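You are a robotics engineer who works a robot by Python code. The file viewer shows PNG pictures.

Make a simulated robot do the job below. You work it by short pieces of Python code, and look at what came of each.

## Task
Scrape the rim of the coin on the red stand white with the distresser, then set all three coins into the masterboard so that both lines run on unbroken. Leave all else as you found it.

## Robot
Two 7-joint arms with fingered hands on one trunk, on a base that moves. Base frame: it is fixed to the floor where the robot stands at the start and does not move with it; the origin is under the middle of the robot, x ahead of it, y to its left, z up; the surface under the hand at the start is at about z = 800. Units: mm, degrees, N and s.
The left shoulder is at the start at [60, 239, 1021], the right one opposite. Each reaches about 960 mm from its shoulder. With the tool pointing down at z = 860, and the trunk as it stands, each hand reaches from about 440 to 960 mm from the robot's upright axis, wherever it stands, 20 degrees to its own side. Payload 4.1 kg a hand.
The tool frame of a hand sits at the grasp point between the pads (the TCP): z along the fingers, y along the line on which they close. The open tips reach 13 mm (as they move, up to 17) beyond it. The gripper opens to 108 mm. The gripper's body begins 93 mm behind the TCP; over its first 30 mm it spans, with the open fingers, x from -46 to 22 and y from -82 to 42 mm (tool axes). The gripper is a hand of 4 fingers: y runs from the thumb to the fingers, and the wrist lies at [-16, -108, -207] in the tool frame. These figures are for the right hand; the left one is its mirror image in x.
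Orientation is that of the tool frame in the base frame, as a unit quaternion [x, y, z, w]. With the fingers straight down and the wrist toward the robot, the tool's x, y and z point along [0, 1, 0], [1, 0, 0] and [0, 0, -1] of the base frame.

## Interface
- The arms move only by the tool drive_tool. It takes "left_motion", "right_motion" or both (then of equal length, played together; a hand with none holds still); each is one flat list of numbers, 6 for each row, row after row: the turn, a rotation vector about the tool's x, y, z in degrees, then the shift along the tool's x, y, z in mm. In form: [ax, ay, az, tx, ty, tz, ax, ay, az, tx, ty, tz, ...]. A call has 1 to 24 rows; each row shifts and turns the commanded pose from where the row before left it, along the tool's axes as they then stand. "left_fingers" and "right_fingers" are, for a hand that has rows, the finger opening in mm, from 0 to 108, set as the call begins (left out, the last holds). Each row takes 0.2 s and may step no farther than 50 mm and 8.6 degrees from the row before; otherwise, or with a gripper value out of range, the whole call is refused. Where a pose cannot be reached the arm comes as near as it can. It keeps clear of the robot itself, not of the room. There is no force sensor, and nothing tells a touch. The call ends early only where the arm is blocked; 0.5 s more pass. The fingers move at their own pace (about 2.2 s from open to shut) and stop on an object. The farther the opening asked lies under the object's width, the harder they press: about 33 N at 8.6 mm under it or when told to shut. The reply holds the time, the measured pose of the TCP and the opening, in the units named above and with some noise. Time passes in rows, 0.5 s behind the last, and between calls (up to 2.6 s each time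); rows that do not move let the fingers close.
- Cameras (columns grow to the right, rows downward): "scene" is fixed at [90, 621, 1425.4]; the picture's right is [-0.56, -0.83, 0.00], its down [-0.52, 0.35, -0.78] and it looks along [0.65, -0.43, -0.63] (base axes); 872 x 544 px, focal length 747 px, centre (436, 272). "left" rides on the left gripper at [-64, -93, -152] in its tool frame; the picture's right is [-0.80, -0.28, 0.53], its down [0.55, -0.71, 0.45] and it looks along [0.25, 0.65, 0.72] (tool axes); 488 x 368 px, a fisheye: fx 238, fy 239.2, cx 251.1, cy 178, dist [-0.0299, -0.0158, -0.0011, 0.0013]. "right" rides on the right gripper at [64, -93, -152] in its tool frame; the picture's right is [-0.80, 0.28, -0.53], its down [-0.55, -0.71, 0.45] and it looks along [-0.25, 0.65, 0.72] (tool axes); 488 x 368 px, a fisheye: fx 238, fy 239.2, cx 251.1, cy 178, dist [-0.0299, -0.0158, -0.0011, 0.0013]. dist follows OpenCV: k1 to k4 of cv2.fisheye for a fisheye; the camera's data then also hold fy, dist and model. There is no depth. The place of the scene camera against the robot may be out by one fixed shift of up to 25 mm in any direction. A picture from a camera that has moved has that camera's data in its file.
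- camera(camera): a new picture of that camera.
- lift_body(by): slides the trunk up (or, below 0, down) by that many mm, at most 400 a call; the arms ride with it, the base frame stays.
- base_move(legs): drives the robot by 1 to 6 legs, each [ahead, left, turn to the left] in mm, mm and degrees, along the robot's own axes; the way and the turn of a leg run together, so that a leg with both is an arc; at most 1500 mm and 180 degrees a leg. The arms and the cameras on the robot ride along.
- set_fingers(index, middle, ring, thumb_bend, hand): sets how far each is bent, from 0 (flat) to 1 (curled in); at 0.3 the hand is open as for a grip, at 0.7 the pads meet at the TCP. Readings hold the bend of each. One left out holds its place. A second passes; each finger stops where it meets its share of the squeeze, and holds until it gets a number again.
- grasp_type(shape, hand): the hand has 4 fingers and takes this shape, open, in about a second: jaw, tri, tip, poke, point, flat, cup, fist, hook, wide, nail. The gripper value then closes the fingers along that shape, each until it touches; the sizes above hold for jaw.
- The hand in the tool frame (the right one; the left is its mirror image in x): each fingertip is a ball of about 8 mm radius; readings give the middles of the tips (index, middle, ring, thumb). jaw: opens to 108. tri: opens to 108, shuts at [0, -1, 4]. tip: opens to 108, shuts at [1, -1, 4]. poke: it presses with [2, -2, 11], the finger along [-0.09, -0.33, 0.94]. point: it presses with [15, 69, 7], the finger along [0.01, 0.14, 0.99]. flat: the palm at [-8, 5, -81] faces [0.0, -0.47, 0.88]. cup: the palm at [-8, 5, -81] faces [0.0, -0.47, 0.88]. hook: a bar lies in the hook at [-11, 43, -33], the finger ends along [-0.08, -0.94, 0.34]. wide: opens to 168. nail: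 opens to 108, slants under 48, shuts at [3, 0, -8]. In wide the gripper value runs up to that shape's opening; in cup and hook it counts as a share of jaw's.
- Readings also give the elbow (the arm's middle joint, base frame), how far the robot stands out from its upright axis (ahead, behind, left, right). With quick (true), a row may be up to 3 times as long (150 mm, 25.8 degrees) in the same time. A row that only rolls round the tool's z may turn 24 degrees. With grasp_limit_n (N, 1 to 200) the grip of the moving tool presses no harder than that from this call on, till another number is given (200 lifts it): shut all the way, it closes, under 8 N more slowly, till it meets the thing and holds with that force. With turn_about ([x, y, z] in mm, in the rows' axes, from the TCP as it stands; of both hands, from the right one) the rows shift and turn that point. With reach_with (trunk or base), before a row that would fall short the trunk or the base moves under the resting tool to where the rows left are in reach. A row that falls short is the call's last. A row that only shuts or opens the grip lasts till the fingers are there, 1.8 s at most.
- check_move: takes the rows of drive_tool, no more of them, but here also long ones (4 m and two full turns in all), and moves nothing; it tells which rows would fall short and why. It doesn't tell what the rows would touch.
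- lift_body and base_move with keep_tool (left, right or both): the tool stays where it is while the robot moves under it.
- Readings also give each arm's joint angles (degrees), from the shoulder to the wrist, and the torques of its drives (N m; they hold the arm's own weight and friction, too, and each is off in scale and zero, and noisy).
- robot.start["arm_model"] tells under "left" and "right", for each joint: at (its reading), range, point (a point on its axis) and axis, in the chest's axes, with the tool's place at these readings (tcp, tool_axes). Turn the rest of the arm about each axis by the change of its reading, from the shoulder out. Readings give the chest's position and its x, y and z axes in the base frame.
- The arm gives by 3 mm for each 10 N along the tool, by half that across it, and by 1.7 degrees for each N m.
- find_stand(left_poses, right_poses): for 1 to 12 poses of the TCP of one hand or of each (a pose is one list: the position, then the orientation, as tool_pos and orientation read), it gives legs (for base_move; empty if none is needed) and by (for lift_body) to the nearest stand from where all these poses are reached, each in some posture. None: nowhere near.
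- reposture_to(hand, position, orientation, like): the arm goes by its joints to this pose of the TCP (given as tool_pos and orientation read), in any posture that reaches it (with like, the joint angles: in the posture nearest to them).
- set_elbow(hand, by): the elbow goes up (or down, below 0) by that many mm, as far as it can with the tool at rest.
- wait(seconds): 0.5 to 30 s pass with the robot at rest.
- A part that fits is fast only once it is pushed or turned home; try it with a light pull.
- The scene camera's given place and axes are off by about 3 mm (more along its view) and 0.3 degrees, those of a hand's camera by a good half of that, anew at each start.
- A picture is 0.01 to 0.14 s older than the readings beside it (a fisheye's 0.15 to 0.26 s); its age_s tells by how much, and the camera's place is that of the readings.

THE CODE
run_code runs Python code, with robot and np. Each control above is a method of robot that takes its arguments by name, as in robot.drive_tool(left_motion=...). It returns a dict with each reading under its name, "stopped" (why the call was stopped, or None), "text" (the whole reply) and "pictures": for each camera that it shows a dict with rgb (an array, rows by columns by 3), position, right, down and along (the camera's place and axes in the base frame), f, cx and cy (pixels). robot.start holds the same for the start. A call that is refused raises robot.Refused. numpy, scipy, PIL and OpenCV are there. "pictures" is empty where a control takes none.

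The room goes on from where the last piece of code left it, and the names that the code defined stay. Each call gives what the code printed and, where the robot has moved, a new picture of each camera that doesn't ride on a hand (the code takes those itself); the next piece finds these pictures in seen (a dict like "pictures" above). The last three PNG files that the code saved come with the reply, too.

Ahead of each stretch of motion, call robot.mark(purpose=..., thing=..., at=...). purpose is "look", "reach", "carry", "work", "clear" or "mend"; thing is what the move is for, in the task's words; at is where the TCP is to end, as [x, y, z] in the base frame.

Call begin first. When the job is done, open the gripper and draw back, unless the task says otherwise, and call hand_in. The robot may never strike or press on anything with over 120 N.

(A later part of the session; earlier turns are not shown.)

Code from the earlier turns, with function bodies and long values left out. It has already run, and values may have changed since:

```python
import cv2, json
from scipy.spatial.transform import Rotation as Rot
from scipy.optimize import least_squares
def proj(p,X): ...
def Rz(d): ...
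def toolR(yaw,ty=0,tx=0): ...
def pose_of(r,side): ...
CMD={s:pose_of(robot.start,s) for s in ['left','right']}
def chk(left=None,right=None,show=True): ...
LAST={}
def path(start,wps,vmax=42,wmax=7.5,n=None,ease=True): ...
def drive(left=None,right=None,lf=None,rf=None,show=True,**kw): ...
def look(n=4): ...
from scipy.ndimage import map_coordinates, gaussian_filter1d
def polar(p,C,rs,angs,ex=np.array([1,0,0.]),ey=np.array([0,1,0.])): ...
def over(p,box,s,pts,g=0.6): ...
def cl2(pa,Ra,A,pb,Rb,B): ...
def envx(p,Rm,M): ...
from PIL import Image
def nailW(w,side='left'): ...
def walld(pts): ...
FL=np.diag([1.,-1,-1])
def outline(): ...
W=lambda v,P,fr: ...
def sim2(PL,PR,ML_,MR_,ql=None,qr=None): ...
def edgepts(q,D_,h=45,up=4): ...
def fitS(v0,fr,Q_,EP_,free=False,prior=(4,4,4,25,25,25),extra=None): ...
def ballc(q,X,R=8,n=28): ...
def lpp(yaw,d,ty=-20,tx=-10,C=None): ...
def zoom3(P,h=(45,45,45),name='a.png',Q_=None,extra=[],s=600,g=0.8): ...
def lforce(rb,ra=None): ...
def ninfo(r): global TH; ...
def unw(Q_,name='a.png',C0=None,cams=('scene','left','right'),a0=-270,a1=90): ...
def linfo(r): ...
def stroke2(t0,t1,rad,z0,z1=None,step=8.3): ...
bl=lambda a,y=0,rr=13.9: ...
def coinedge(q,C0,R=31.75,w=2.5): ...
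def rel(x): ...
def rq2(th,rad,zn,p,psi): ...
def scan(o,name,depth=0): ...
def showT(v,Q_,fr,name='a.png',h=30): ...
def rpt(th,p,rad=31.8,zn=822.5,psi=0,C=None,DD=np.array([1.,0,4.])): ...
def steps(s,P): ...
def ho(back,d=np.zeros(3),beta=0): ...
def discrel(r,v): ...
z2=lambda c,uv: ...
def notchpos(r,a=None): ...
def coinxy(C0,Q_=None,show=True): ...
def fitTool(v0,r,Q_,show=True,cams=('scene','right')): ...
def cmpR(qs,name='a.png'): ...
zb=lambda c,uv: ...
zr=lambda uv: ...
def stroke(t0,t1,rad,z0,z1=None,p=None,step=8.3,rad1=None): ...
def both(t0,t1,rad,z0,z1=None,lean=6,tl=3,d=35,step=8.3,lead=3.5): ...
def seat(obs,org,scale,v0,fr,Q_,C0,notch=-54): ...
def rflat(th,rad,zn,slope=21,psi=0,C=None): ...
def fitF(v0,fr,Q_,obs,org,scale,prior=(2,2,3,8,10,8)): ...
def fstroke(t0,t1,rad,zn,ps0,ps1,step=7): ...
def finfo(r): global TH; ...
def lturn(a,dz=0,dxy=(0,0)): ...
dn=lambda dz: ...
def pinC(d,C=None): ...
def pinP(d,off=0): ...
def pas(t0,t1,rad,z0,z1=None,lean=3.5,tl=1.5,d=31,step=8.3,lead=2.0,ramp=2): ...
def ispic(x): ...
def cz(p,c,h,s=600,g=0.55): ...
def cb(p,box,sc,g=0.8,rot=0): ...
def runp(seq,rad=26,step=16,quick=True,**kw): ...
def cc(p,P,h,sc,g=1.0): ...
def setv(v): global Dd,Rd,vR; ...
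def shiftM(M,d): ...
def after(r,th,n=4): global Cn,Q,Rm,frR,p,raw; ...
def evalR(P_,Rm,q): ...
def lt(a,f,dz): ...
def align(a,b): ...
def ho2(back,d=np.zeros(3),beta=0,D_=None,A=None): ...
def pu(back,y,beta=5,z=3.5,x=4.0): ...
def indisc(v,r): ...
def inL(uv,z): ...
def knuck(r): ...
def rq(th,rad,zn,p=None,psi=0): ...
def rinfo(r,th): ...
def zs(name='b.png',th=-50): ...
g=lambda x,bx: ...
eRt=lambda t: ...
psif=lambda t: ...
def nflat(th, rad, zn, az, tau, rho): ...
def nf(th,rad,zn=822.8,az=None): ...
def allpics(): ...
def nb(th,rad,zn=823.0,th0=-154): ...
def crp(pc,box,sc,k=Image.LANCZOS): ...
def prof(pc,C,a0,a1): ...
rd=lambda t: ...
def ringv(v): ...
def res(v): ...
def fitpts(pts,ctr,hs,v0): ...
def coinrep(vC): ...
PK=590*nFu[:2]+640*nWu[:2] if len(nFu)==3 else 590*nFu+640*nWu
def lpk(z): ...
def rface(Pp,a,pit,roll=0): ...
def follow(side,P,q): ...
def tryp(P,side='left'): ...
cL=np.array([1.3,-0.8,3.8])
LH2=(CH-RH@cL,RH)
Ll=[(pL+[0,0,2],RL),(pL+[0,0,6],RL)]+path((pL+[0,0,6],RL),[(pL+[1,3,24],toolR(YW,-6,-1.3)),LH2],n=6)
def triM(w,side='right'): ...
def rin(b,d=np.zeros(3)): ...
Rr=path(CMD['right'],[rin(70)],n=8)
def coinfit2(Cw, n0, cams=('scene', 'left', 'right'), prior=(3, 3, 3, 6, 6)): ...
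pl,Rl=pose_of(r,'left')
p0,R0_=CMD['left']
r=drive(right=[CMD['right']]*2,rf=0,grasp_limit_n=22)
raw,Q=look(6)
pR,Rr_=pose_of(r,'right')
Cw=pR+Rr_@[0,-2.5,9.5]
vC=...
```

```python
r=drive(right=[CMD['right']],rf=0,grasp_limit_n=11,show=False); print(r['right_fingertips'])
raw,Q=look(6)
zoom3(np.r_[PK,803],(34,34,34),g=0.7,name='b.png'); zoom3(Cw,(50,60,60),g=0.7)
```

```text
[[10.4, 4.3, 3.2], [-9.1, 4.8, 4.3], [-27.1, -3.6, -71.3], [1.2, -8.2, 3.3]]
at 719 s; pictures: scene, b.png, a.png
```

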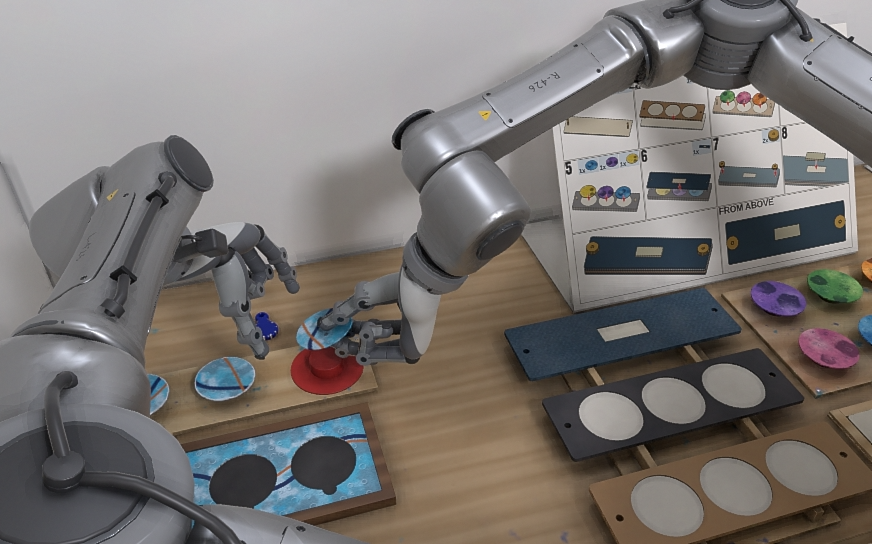

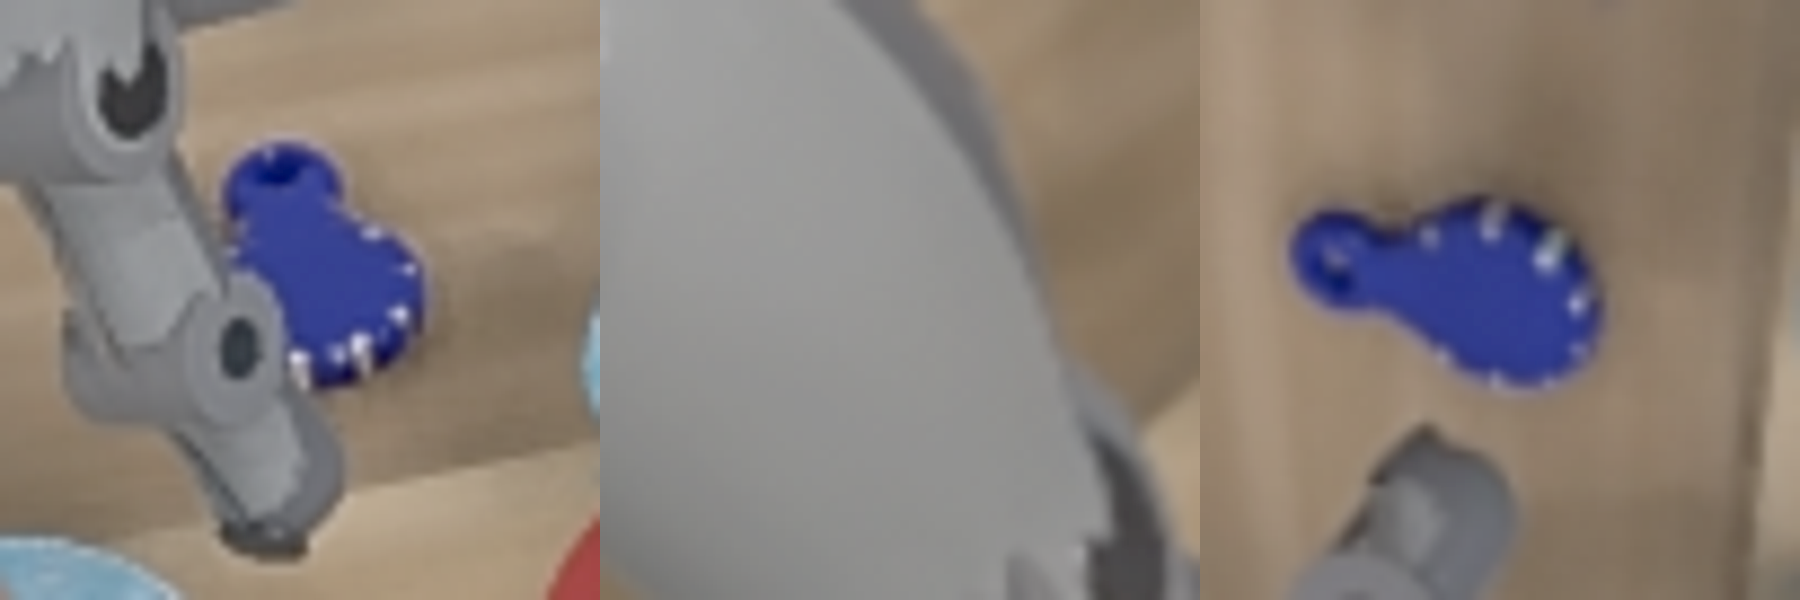

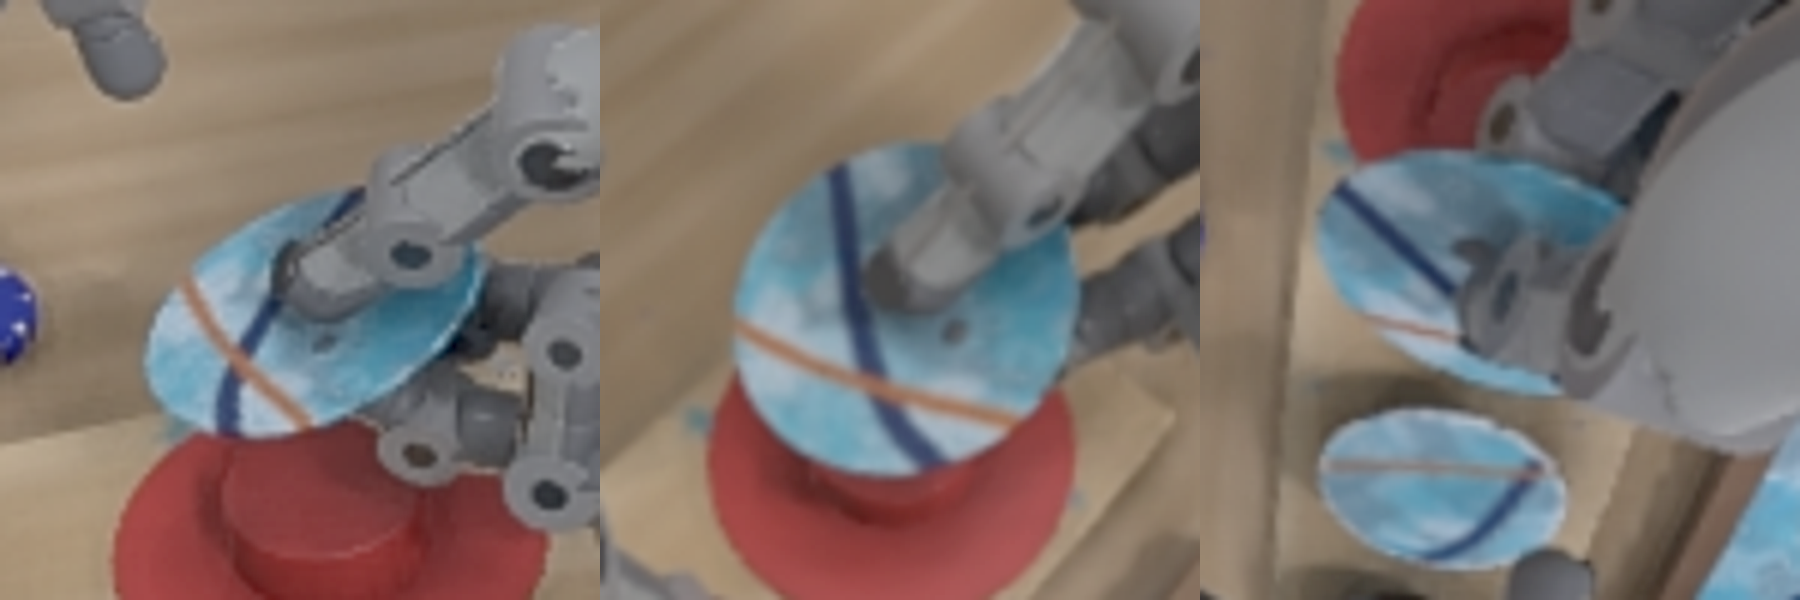

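```python
DC=np.r_[PK,803.4]; frW=(DC,Rz(175))
EP={}
e_,col=edgepts(Q['right'],DC,h=30); EP['right']=e_[(col[:,0]-col[:,2])>15]
v,_=fitS([0.05]*6,frW,Q,EP,prior=(4,4,0.05,0.1,0.1,10)); Da=W(v,np.zeros((1,3)),frW)[0]; print(Da,175+v[5])
EP={}
e_,col=edgepts(Q['scene'],DC,h=22); EP['scene']=e_[(col[:,0]-col[:,2])>15]
v2,_=fitS([0.05]*6,frW,Q,EP,prior=(4,4,0.05,0.1,0.1,10)); Db=W(v2,np.zeros((1,3)),frW)[0]; print(Db,175+v2[5])
DC=(Da+Db)/2; FA=175+(v[5]+v2[5])/2; Y2=FA+90-360; RP=toolR(Y2)
def lpick(z,DC_=None): D=DC if DC_ is None else DC_; return np.r_[(D-RP@np.array([-0.5,0.5,0]))[:2]-np.array([0.8,-1.5]),z],RP
Ll=path(CMD['left'],[(np.array([735,440,868.]),toolR(-70,-8)),lpick(836)],n=10); print(Y2,steps('left',Ll),tryp(Ll+[lpick(799)]))
o=follow('left',Ll+[lpick(799)],np.array(r['left_joint angles'])); print([walld(pt) for _,_,pt in o],o[-1][0].round(),[envx(*p_,nailW(42))[:2] for p_ in Ll[::3]],envx(*lpick(830),nailW(108)),min(cl2(*p_,nailW(82),*CMD['right'],triM(0))[0] for p_ in Ll))
```

```text
v [-0.1  2.7  0.   0.1  0.  -7.6] sd [0.1 0.1 0.1 0.1 0.1 0.5] shape [14.7  3.4  1.6 24.7  7.5  6. ] rms 0.43 57
[753.3 433.3 803.4] 167.442957547303
v [ 0.3  1.   0.   0.   0.  -9. ] sd [0.2 0.1 0.  0.1 0.1 0.5] shape [14.7  3.4  1.6 24.7  7.5  6. ] rms 0.43 34
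[753.  435.  803.4] 166.0281358303712
-103.26445331116292 (np.float64(8.0), np.float64(13.9)) left hand would fall short: row 10 (row 10: the arm is stretched; short by 4.0 mm and 3.0 degrees; no clear posture reaches the last pose from here; it does with the base
[114, 112, 111, 113, 116, 114, 113, 115, 118, 120, 121] [  84.   19.  -37.   21.   91. -102.  -96.] [(np.float64(46.6), 'wall'), (np.float64(45.3), 'wall'), (np.float64(45.2), 'wall'), (np.float64(36.7), 'table')] (np.float64(30.7), 'table', 'index') 59.9
at 719 s; pictures: scene
```

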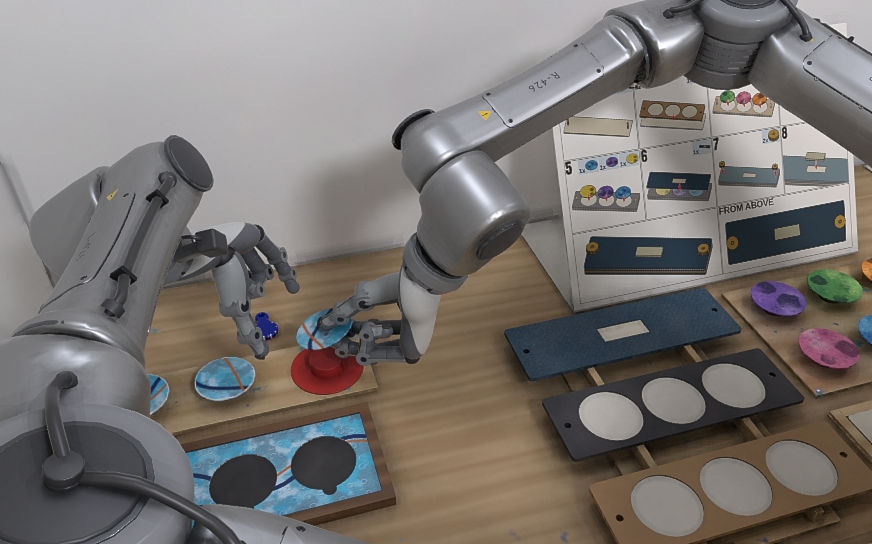

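```python
for Y2 in (-92,-86,-80,-74):
    RP=toolR(Y2); Ll=path(CMD['left'],[(np.array([735,440,868.]),toolR(-62,-8)),lpick(836)],n=8); o=follow('left',Ll+[lpick(799)],np.array(r['left_joint angles']))
    print(Y2,steps('left',Ll),o[-1][0].round(),tryp(Ll+[lpick(818),lpick(797)]))
```

```text
-92 (np.float64(9.0), np.float64(17.8)) [ 85.  32. -72.  40. 127. -84. -81.] every row is in reach
-86 (np.float64(8.1), np.float64(16.6)) [ 85.  36. -74.  48. 127. -77. -74.] every row is in reach
-80 (np.float64(7.2), np.float64(15.0)) [ 84.  39. -75.  54. 127. -71. -67.] every row is in reach
-74 (np.float64(6.3), np.float64(14.6)) [ 85.  42. -78.  60. 126. -65. -60.] every row is in reach
at 719 s; pictures: scene
```

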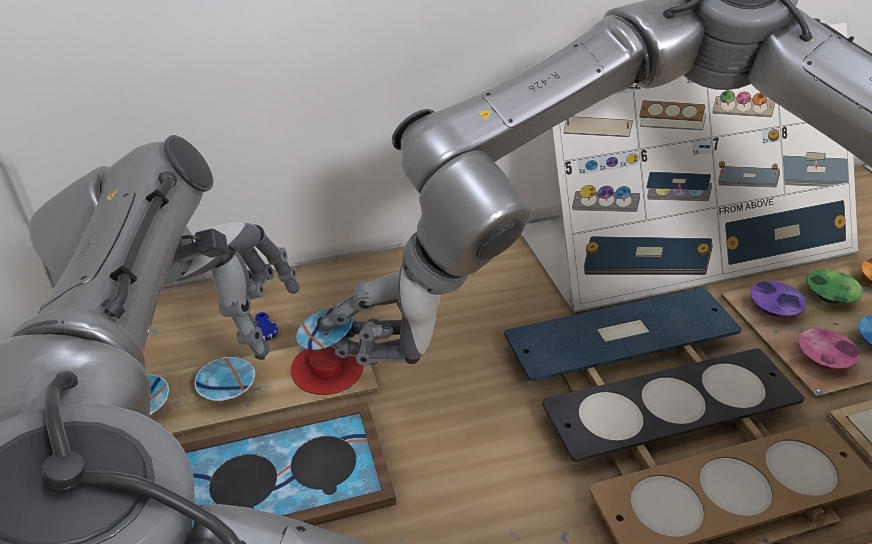

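```python
Y2=-86; RP=toolR(Y2); Ll=path(CMD['left'],[(np.array([735,440,868.]),toolR(-62,-8)),lpick(838)],n=8)
robot.mark(purpose='reach',thing='distresser',at=lpick(800)[0].round().tolist())
r=drive(left=Ll,show=False)
r=robot.grasp_type(shape='nail',hand='left'); LAST['r']=r
r=drive(left=[lpick(z) for z in (837,834,830,825,820,815,811,809)],lf=42)
raw,Q=look(5); pl,Rl=pose_of(r,'left')
frW=(DC,Rz(FA)); e_,col=edgepts(Q['left'],DC); EP={'left':e_[(col[:,0]-col[:,2])>15]}
v,_=fitS([0.05]*6,frW,Q,EP,prior=(3,3,0.05,0.1,0.1,6)); DC2=W(v,np.zeros((1,3)),frW)[0]; print(DC2,'disc in left frame',((DC2-pl)@Rl).round(1),'by scene+right',((DC-pl)@Rl).round(1))
tipsL=pl+np.array(r['left_fingertips'])[[0,3]]@Rl.T; tp=tipsL.copy(); tp[:,2]=803.4
zoom3(DC,(40,45,40),extra=[(W(v,outline(),frW),(0,255,0)),(tipsL,(255,255,0)),(np.linspace(*tp,9),(255,0,0))],g=0.7)
```

```text
t 724.4 stopped None chest [41.5, 136.8, 1013.2]
left [753.9 435.4 810.4] err [ 1.1 -0.7  1.4] rot [-0.2 -0.2  0. ] w 41.9 tips [[-0.5, 28.0, -7.3], [8.8, -3.5, -49.6], [26.4, -7.4, -59.0], [1.0, -30.0, -8.7]] bend [0.61, 0.93, 0.95, 0.3] 
   q [86.7, 37.9, -74.4, 50.5, 128.4, -77.3, -72.3] tau [28.16, 9.34, 10.27, -0.33, 0.1, 0.02, 0.15]
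v [-1.5 -0.   0.   0.   0.  -0.5] sd [0.1 0.1 0.1 0.1 0.1 3.7] shape [14.7  3.4  1.6 24.7  7.5  6. ] rms 0.65 46
[754.6 433.8 803.5] disc in left frame [0.6 1.6 6.9] by scene+right [-0.8  1.2  7. ]
at 724 s; pictures: scene, a.png
```

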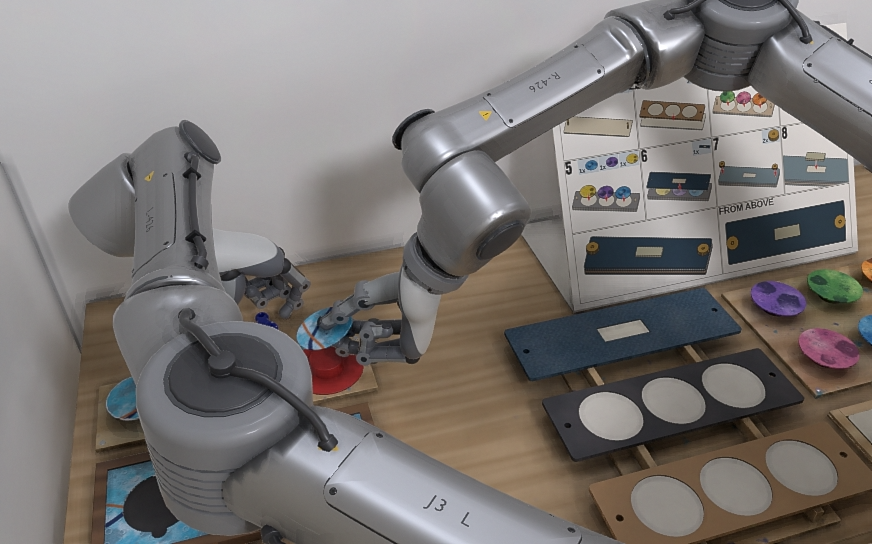

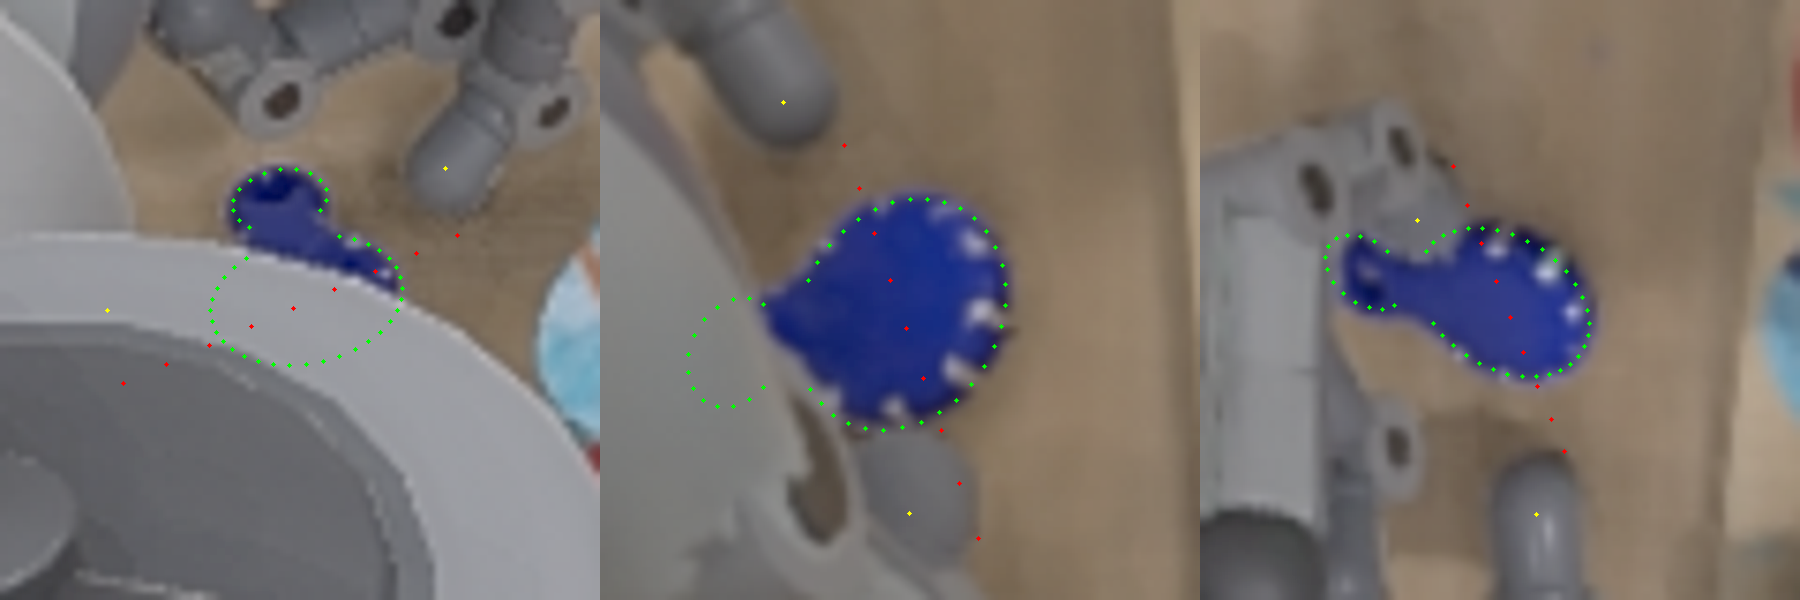

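```python
g=CMD['left'][0]+RP@np.array([1.3,1.0,0]); G=lambda z:(np.r_[g[:2],z],RP)
r=drive(left=[G(z) for z in (804,800.5,798.3)],show=False); print(r['left_tool_pos'],r['left_fingertips'])
r=drive(left=[G(798.3)]*6,lf=0,grasp_limit_n=6,show=False); print(r['left_tool_pos'],r['left_gripper_width'],r['left_fingertips'])
robot.mark(purpose='carry',thing='distresser, to the coin',at=[700,440,865])
r=drive(left=[G(z) for z in (800,803,809,817,826)],grasp_limit_n=9)
raw,Q=look(6); pl,Rl=pose_of(r,'left'); frL=(pl,Rl@FL)
EP={}
for c in ('left','right'):
    e_,col=edgepts(Q[c],pl+Rl@[0,0,-3.5]); EP[c]=e_[(col[:,0]-col[:,2])>15]
vL,_=fitS([-1,0,3.5,0,0,162.7],frL,Q,EP,prior=(3,3,2,8,8,8)); showT(vL,Q,frL,h=40)
```

```text
[756.3, 433.8, 801.0] [[-0.5, 28.0, -7.3], [8.8, -3.5, -49.6], [26.4, -7.4, -59.0], [1.0, -30.0, -8.7]]
[755.6, 432.7, 799.2] 28.4 [[-1.9, 21.5, -8.4], [9.0, -4.6, -57.7], [27.1, -6.8, -65.4], [-0.3, -21.3, -8.7]]
t 728.7 stopped None chest [41.4, 136.8, 1013.2]
left [755.6 433.4 826.6] err [ 1.4 -1.8  0.6] rot [-0.2 -0.2  0. ] w 22.9 tips [[-2.1, 19.2, -7.7], [10.0, -2.8, -61.5], [26.7, -4.7, -68.9], [-0.6, -19.2, -8.6]] bend [0.7, 0.99, 1.0, 0.29] 
   q [87.6, 37.6, -73.0, 49.5, 127.6, -79.0, -71.5] tau [29.34, 7.91, 9.52, -0.88, 0.12, -0.03, 0.08]
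v [ -2.1  -1.1  -5.4   3.4  -8.  164.2] sd [0.1 0.1 0.1 1.3 1.3 1. ] shape [14.7  3.4  1.6 24.7  7.5  6. ] rms 0.47 72
at 729 s; pictures: scene, a.png
```

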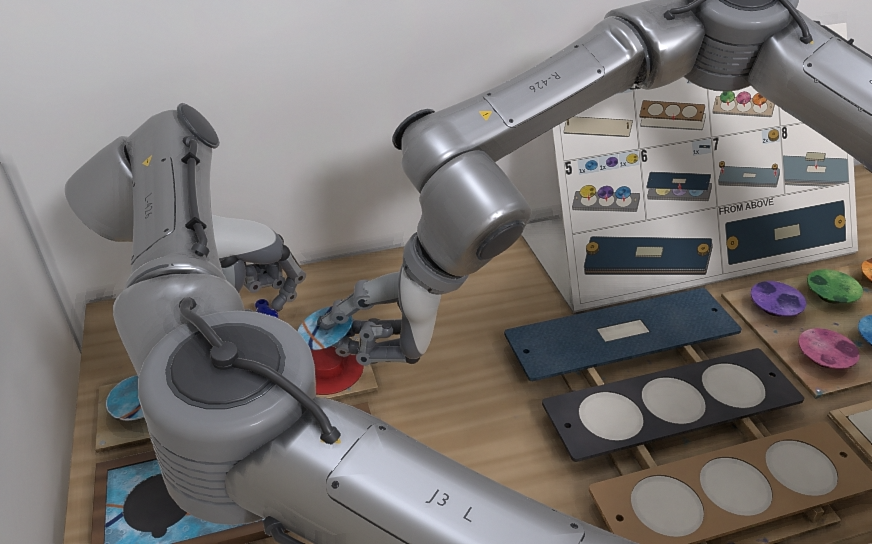

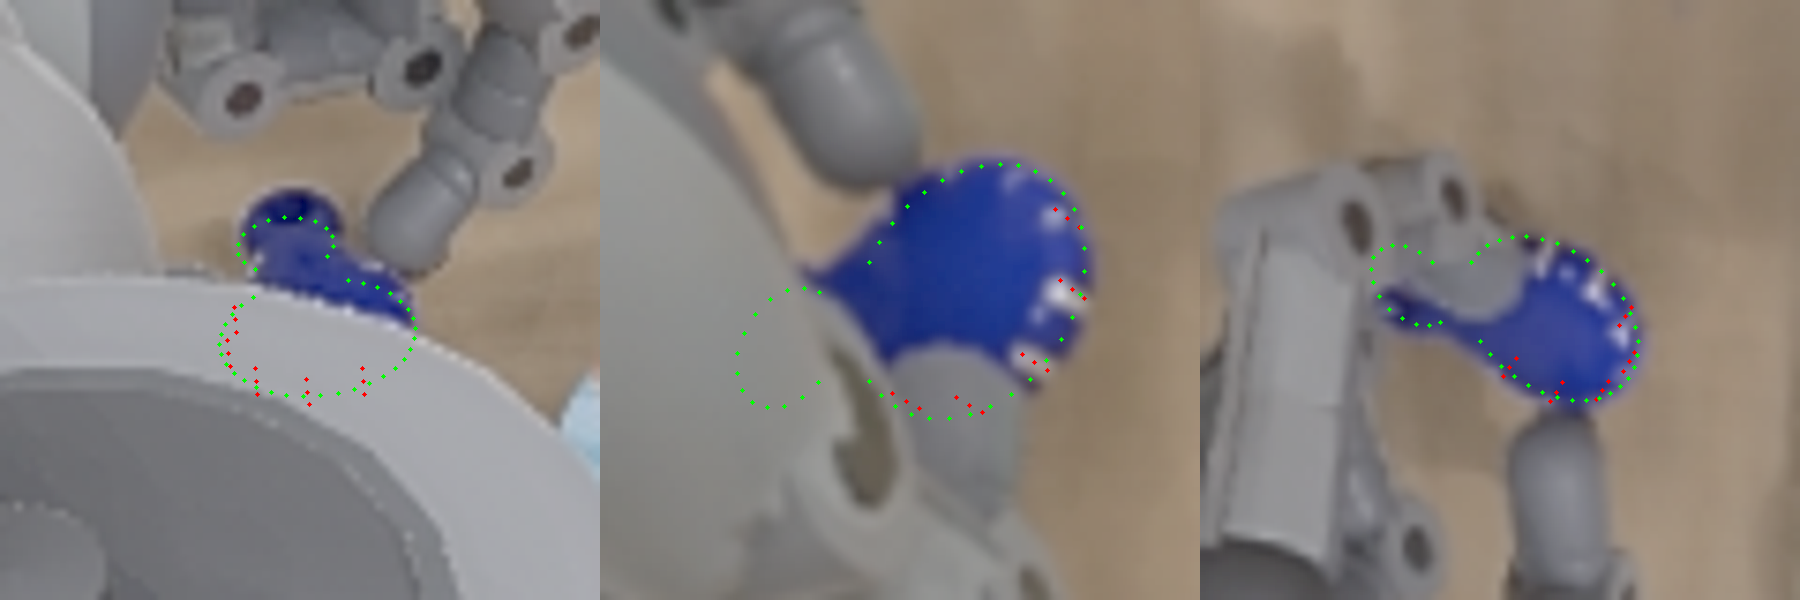

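```python
Pc=W(vL,np.array([[-8,0,0.]]),frL)[0]; org={c:proj(Q[c],Pc)[0].astype(int)-40 for c in Q}
z2=lambda c,uv:(np.array(uv)+0.5)/7.5-0.5+org[c]
e_,col=edgepts(Q['scene'],Pc,h=20); EP['scene']=e_[(col[:,0]-col[:,2])>12]; print({c:len(EP[c]) for c in EP})
extra=[(Q['scene'],np.array([-24.7,0,2.0]),z2('scene',(293,212)),1.0)]
for v0 in ([-6,0,3.5,0,0,163],[-2,0,-2,0,0,163]):
    vL,_=fitS(v0,frL,Q,EP,prior=(3,3,2,10,15,8),extra=extra)
showT(vL,Q,frL,h=40)
```

```text
{'left': 40, 'right': 32, 'scene': 25}
v [ -1.9  -1.1  -5.2  -3.1  -6.3 160.8] sd [0.1 0.1 0.1 0.5 1.3 0.4] shape [14.7  3.4  1.6 24.7  7.5  6. ] rms 0.53 97
v [ -1.9  -1.1  -5.1  -2.7  -4.2 160.9] sd [0.1 0.1 0.1 0.5 1.4 0.4] shape [14.7  3.4  1.6 24.7  7.5  6. ] rms 0.53 97
at 729 s; pictures: a.png
```

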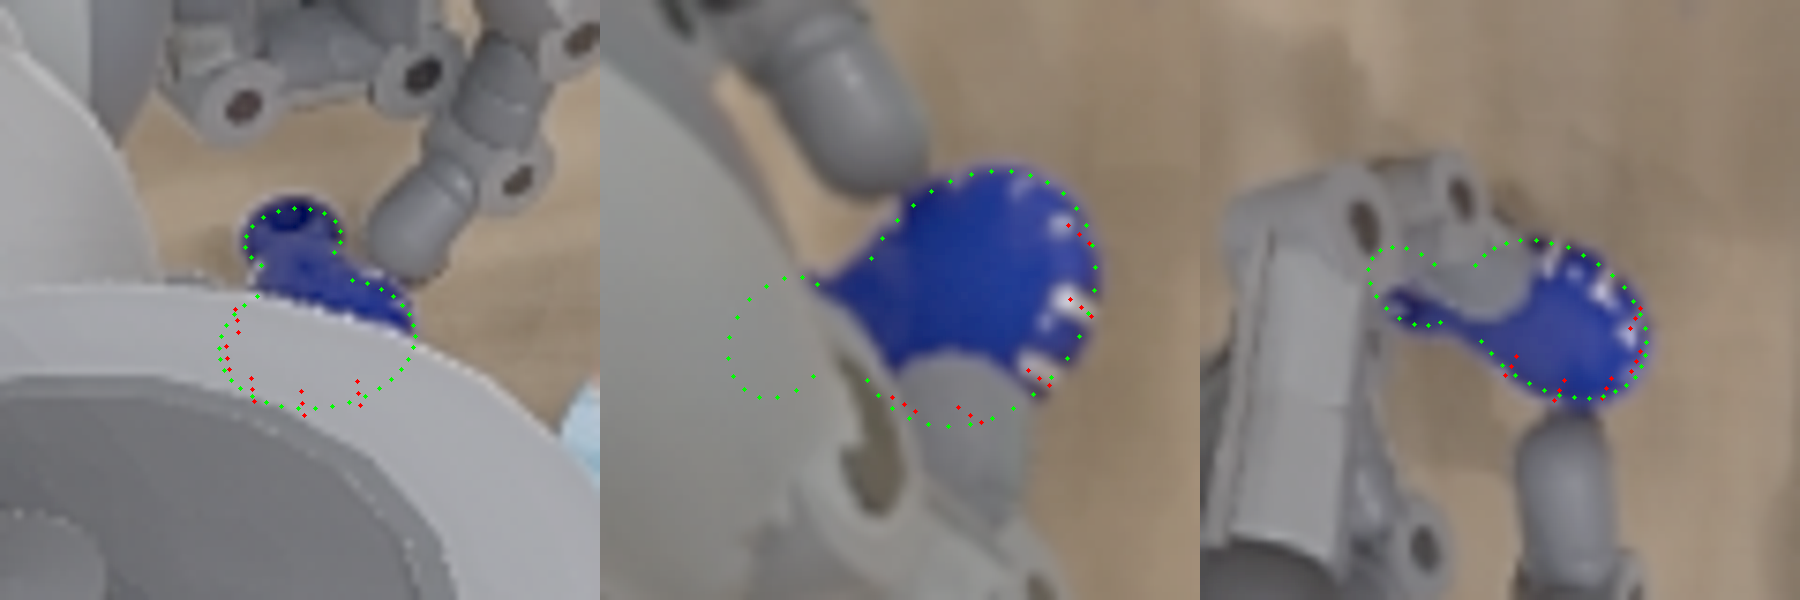

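```python
raw,Q=look(8)
tipsL=pl+np.array(r['left_fingertips'])[[0,3]]@Rl.T
print({c:raw[c].get('age_s') for c in raw}, r['time'])
ims=[]
for c,hh in (('scene',26),('left',42),('right',28)):
    uv=proj(Q[c],pl)[0].astype(int); box=(uv[0]-hh,uv[1]-hh,uv[0]+hh,uv[1]+hh)
    ex_=[(ballc(Q[c],t_,7.5),(255,255,0)) for t_ in tipsL]+[(W(np.array([-2,0,3.5,0,0,161]),outline(),frL),(255,0,0)),(W(vL,outline(),frL),(0,255,0))]
    ims.append(cv2.resize(over(Q[c],box,880//(2*hh),ex_),(620,620),interpolation=cv2.INTER_AREA))
Image.fromarray(np.hstack(ims)).save('a.png')
```

```text
{'scene': 0.115, 'left': 0.185, 'right': 0.21} 728.7
at 729 s; pictures: a.png
```

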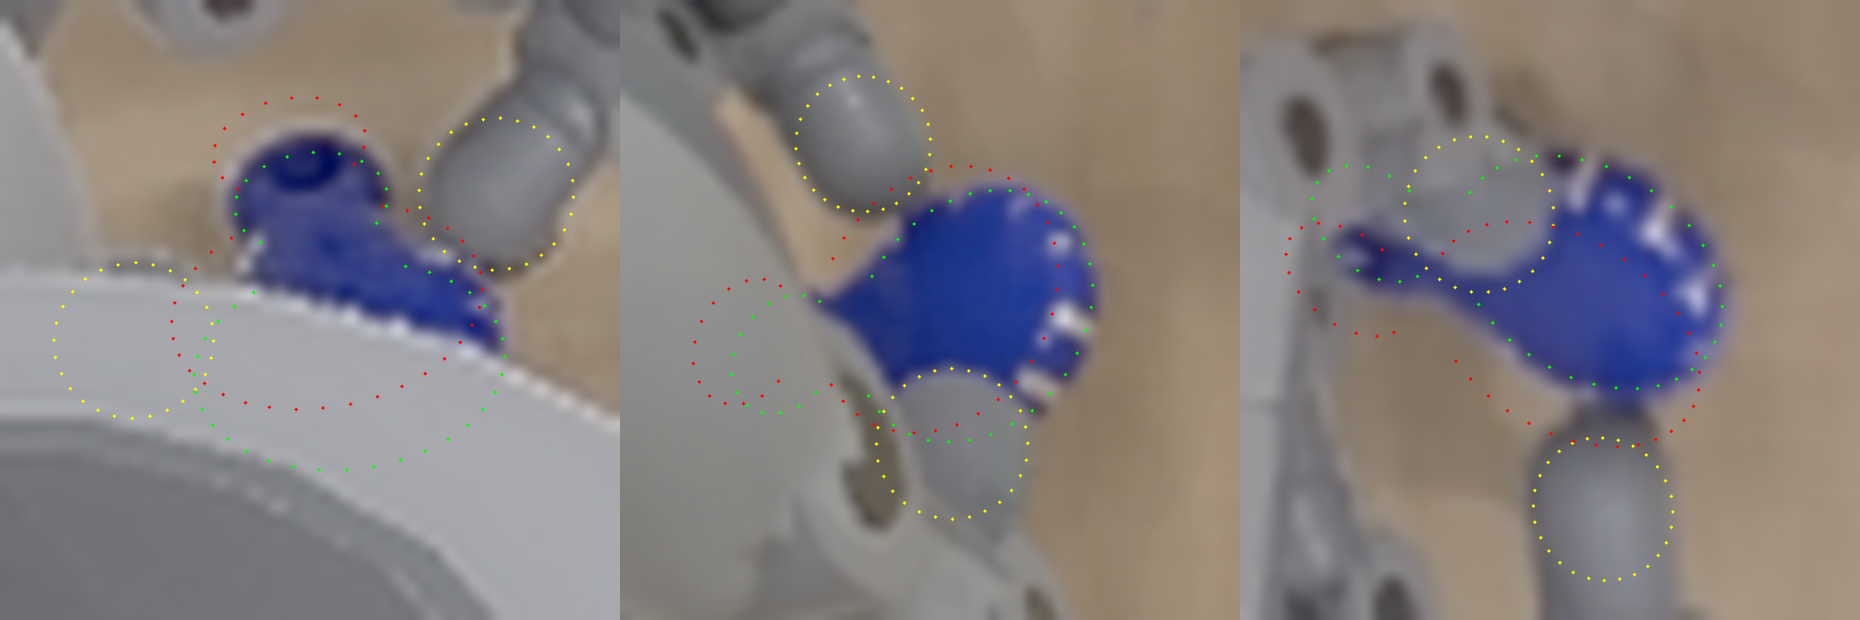

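```python
robot.mark(purpose='mend',thing='distresser, caught only by its top edge',at=G(800)[0].round().tolist())
r=drive(left=[G(z) for z in (819,812,808.5,807)],show=False); print(r['left_tool_pos'],r['left_gripper_width'])
r=drive(left=[G(z) for z in (807,806.5,804,801.5,800.0)],lf=37,show=False); print(r['left_tool_pos'],r['left_gripper_width'],r['left_fingertips'])
raw,Q=look(4); pl,Rl=pose_of(r,'left')
frW=(DC,Rz(FA)); EP={}
for c in ('left','right'):
    e_,col=edgepts(Q[c],DC); EP[c]=e_[(col[:,0]-col[:,2])>15]
v,_=fitS([0.05]*6,frW,Q,EP,prior=(3,3,0.05,0.1,0.1,6)); DC2=W(v,np.zeros((1,3)),frW)[0]; print(DC2,'disc in left frame',((DC2-pl)@Rl).round(1))
tipsL=pl+np.array(r['left_fingertips'])[[0,3]]@Rl.T
zoom3(DC,(30,42,30),extra=[(W(v,outline(),frW),(0,255,0)),(np.linspace(*tipsL,9),(255,255,0))],g=0.7)
```

```text
[755.8, 435.2, 808.1] 22.4
[755.2, 434.7, 801.3] 37.2 [[-1.3, 25.8, -8.4], [9.4, -3.9, -50.5], [26.5, -8.1, -60.4], [0.5, -26.6, -8.9]]
v [ 0.8  0.7 -1.   0.   0.  -1.8] sd [0.1 0.1 0.1 0.1 0.1 0.9] shape [14.7  3.4  1.6 24.7  7.5  6. ] rms 0.55 67
[752.2 433.6 802.5] disc in left frame [-3.   0.9 -1.2]
at 733 s; pictures: scene, a.png
```

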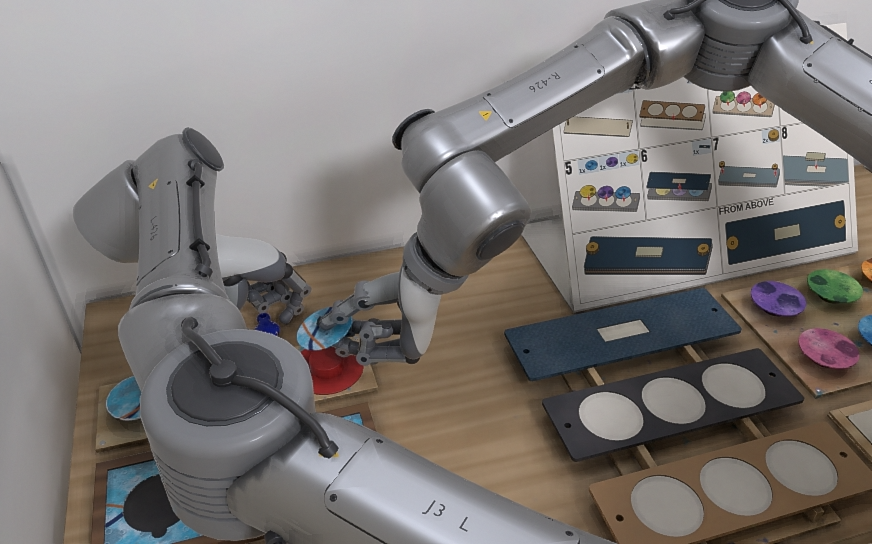

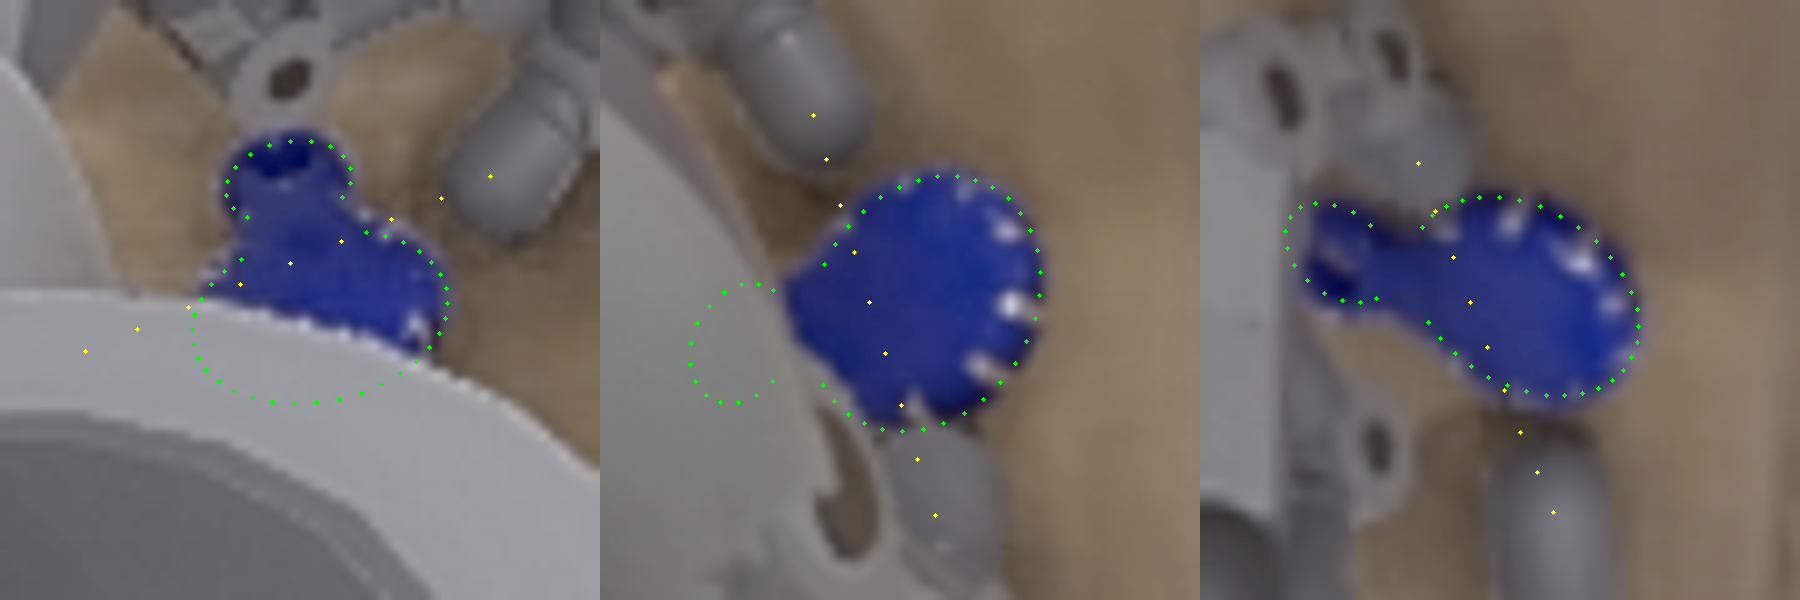

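```python
g=CMD['left'][0]+RP@np.array([-1.2,0.5,0])
r=drive(left=[G(799.1)],show=False); print(r['left_tool_pos'])
r=drive(left=[G(799.1)]*5,lf=0,grasp_limit_n=8,show=False); print(r['left_tool_pos'],r['left_gripper_width'],r['left_fingertips'])
r=drive(left=[G(799.6)]*3,lf=0,grasp_limit_n=12,show=False); print(r['left_tool_pos'],r['left_gripper_width'],r['left_fingertips'])
robot.mark(purpose='carry',thing='distresser, to the coin',at=[700,440,865])
r=drive(left=[G(z) for z in (801,803,808,815,820)],show=False); print(r['left_tool_pos'],r['left_gripper_width'],r['left_fingertips'])
raw,Q=look(6); pl,Rl=pose_of(r,'left'); frL=(pl,Rl@FL)
EP={}
for c,h_ in (('left',45),('right',35),('scene',22)):
    e_,col=edgepts(Q[c],pl+Rl@[0,0,-2],h=h_); EP[c]=e_[(col[:,0]-col[:,2])>13]
vL,_=fitS([-1,0,2.5,0,0,161],frL,Q,EP,prior=(3,3,3,8,8,8)); showT(vL,Q,frL,h=40)
```

```text
[754.2, 432.6, 800.6]
[754.0, 432.4, 800.5] 26.4 [[-0.9, 20.9, -7.7], [10.0, -3.1, -63.2], [27.6, -4.7, -71.1], [0.0, -21.2, -9.0]]
[754.1, 432.6, 801.0] 25.4 [[-1.6, 20.7, -7.8], [10.0, -3.1, -63.2], [28.3, -4.4, -70.9], [-0.3, -19.8, -9.5]]
[753.9, 433.4, 821.0] 22.0 [[-2.9, 18.3, -8.4], [9.6, -3.1, -61.3], [26.5, -5.1, -69.4], [0.3, -18.7, -8.6]]
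v [ -2.8  -1.5  -3.6   3.2  -4.9 160.6] sd [0.1 0.1 0.1 0.6 1.3 0.4] shape [14.7  3.4  1.6 24.7  7.5  6. ] rms 0.49 88
at 738 s; pictures: scene, a.png
```

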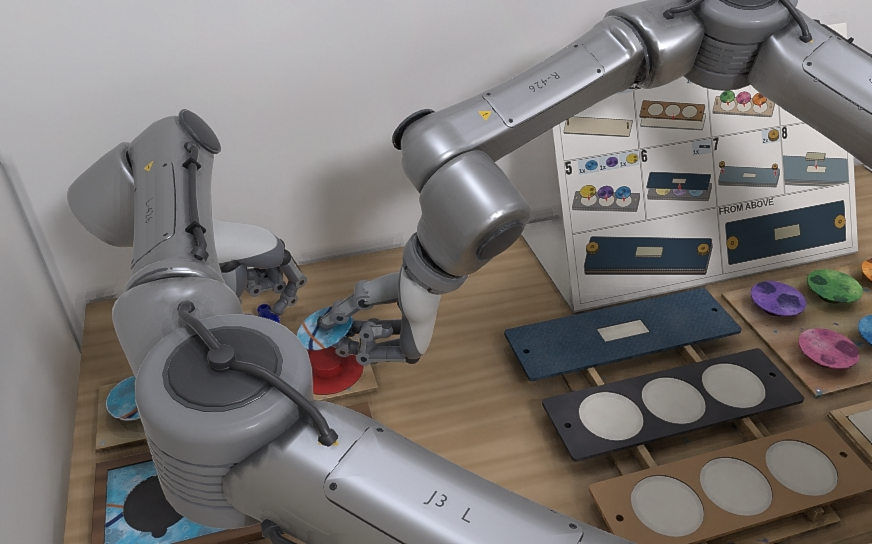

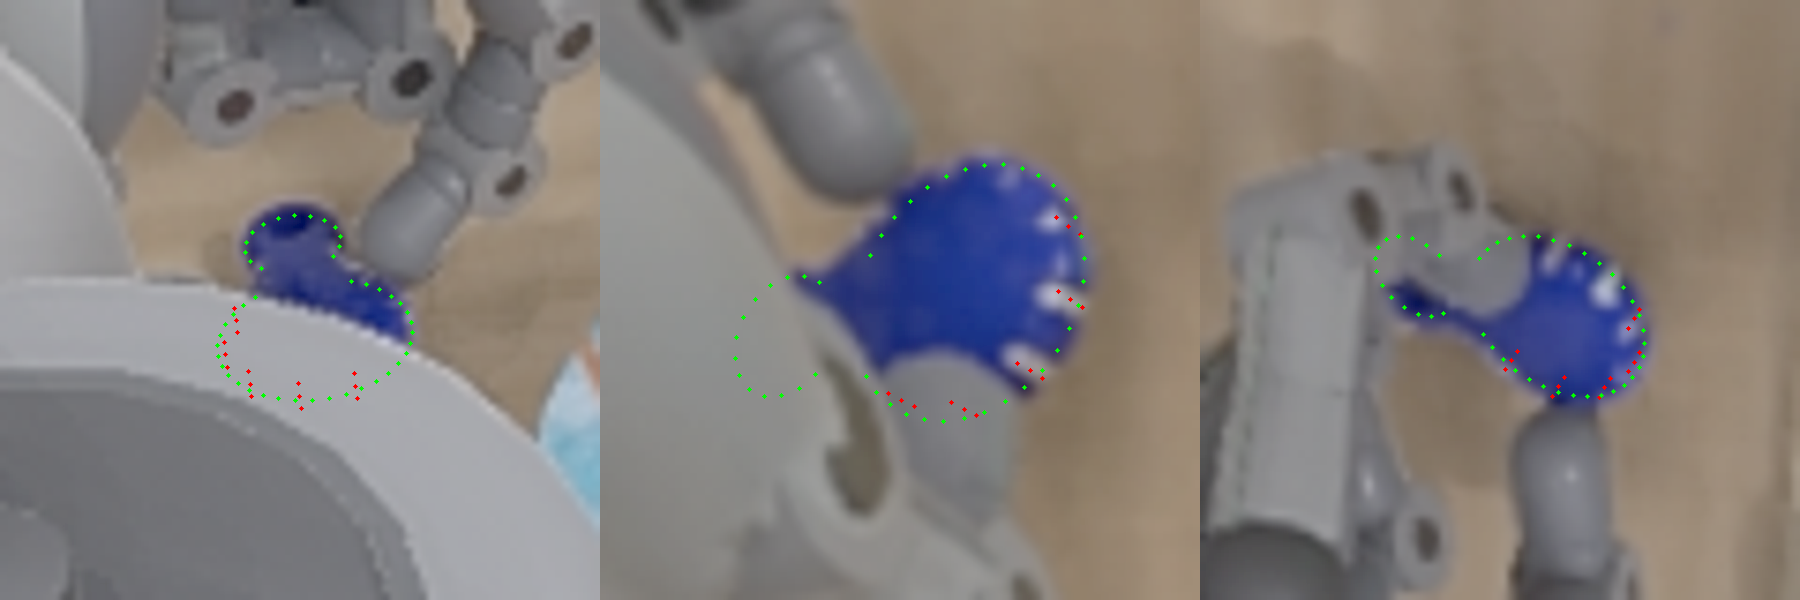

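```python
pR,Rr_=pose_of(r,'right'); Cw=pR+Rr_@[2,-1.5,8]
res_=[]
for cams in (('left',),('right',),('scene',)):
    try:
        C_,n_,vC=coinfit2(Cw,Rr_@np.array([-0.05,-0.99,-0.14]),cams,prior=(3,3,3,8,8)); res_.append(np.r_[(C_-pR)@Rr_,n_@Rr_]); print('  in right',((C_-pR)@Rr_).round(1),np.round(n_@Rr_*100))
    except Exception as e: print(cams,e)
zoom3(Cw,(50,70,60),extra=[(ringv(vC),(0,255,0))],g=0.7)
```

```text
coin [655.2 401.  867.6] n [0.1 0.3 0.9] [90] 0.1
  in right [ 0.5 -3.2  8.8] [ -7. -99.  -8.]
coin [654.9 398.1 866.4] n [0.1 0.2 1. ] [48] 0.11
  in right [ 2.2 -1.2  7.1] [ -5. -99. -11.]
coin [656.5 399.2 864.1] n [0.1 0.2 1. ] [49] 0.14
  in right [2.6 0.2 9.7] [ -7. -99. -11.]
at 738 s; pictures: a.png
```

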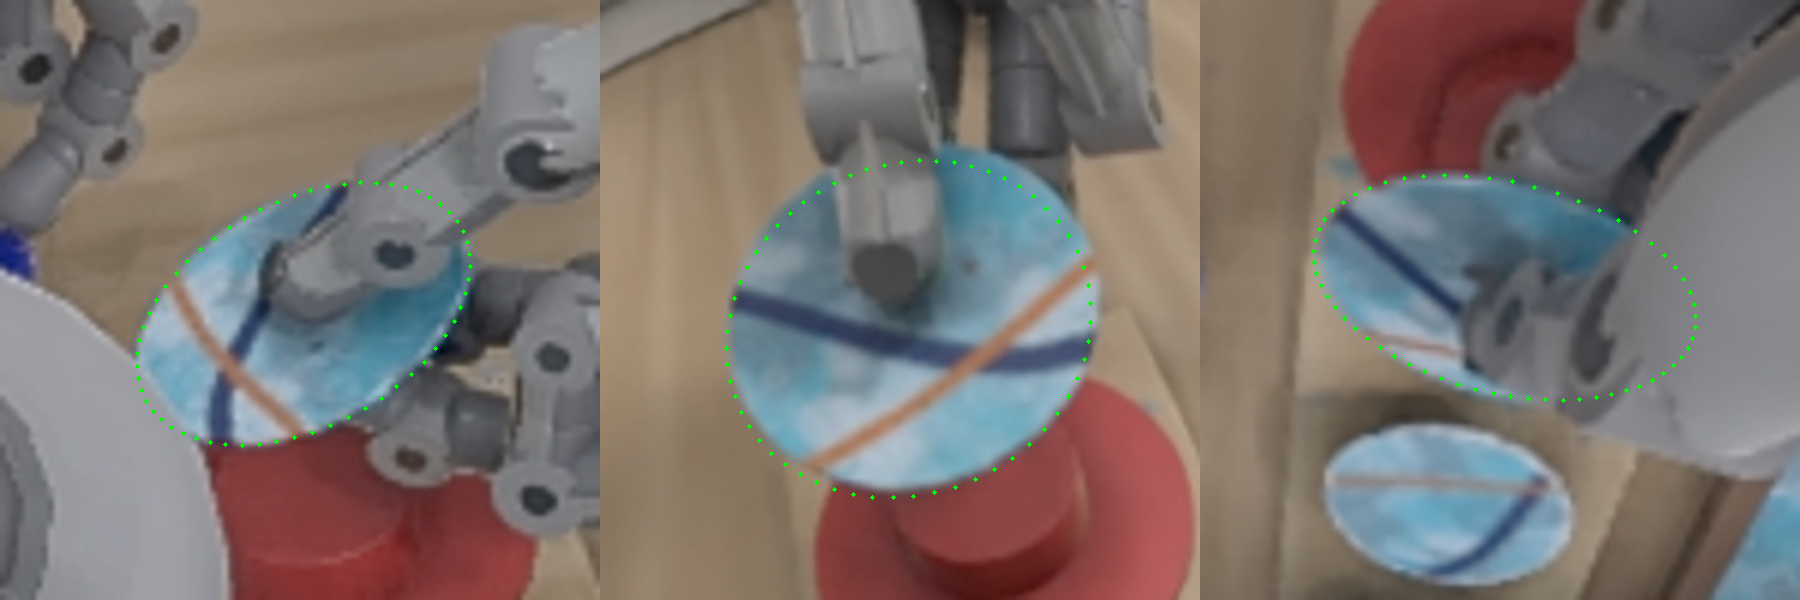

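```python
cR=np.array([1.5,-1.7,8.]); nR=np.array([-0.06,-0.993,-0.10]); nR/=np.linalg.norm(nR)
dL=FL@vL[:3]; eL3=np.array([1.0,-1.2,1.2]); eR3=np.array([-1.7,0.8,0.7])
RRs=CMD['right'][1]; CS=np.array([703,383,860.]); RS=(CS-RRs@cR-eR3,RRs)
def cframe(Rm):
    n=Rm@nR; e1=Rm[:,2]-(Rm[:,2]@n)*n; e1/=np.linalg.norm(e1); return e1,np.cross(n,e1),n
def lflat(phi,rad,h=0,psi=0,C=None,Rm=None):
    e1,e2,n=cframe(RRs if Rm is None else Rm); C=CS if C is None else C; d=lambda a:np.cos(np.radians(a))*e1+np.sin(np.radians(a))*e2
    x=d(psi); z=-n; Rl=np.stack([x,np.cross(z,x),z],1)
    return C+rad*d(phi)+h*n-Rl@dL-eL3,Rl
Ll=path(CMD['left'],[(np.array([757,436,845.]),toolR(-70,-5)),lflat(0,62,1),lflat(0,56)],n=11)
Rr=path(CMD['right'],[RS],n=11)
print(steps('left',Ll),steps('right',Rr)); _=sim2(Ll[::2],Rr[::2],nailW(22),triM(0)); _=chk(left=Ll,right=Rr)
for ph in (-35,0,35): print(ph,cl2(*lflat(ph,46),nailW(22),*RS,triM(0)))
```

```text
(np.float64(5.3), np.float64(9.1)) (np.float64(0.0), np.float64(5.6))
0 e 0 0 m 36 54 hh 76.3 palm thumb env 24.6 table 18.9 coinR card 150 tab 215 wall 122 arms 262
1 e 0 0 m 35 54 hh 81.0 index index env 41.9 table 16.7 coinR card 144 tab 231 wall 120 arms 271
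2 e 0 0 m 34 54 hh 77.3 index index env 42.8 coinM 15.0 coinR card 138 tab 232 wall 117 arms 283
3 e 0 0 m 33 55 hh 69.9 index thumb env 38.8 coinM 13.7 coinR card 131 tab 226 wall 114 arms 297
4 e 0 0 m 33 55 hh 59.4 index thumb env 35.2 coinM 12.9 coinR card 125 tab 220 wall 116 arms 306
5 e 0 0 m 33 55 hh 47.0 index thumb env 35.7 coinM 13.3 coinR card 121 tab 218 wall 125 arms 303
every row is in reach
left fingertips at the last pose, as now bent (base frame): [[754.0, 416.0, 856.0], [752.0, 451.0, 903.0], [763.0, 468.0, 906.0], [726.0, 442.0, 854.0]]
right fingertips at the last pose, as now bent (base frame): [[706.0, 373.0, 857.0], [692.0, 385.0, 855.0], [634.0, 348.0, 892.0], [702.0, 382.0, 869.0]]
-35 (np.float64(27.4), 'thumb', 'thumb')
0 (np.float64(37.3), 'index', 'thumb')
35 (np.float64(28.1), 'index', 'thumb')
at 738 s; pictures: scene
```

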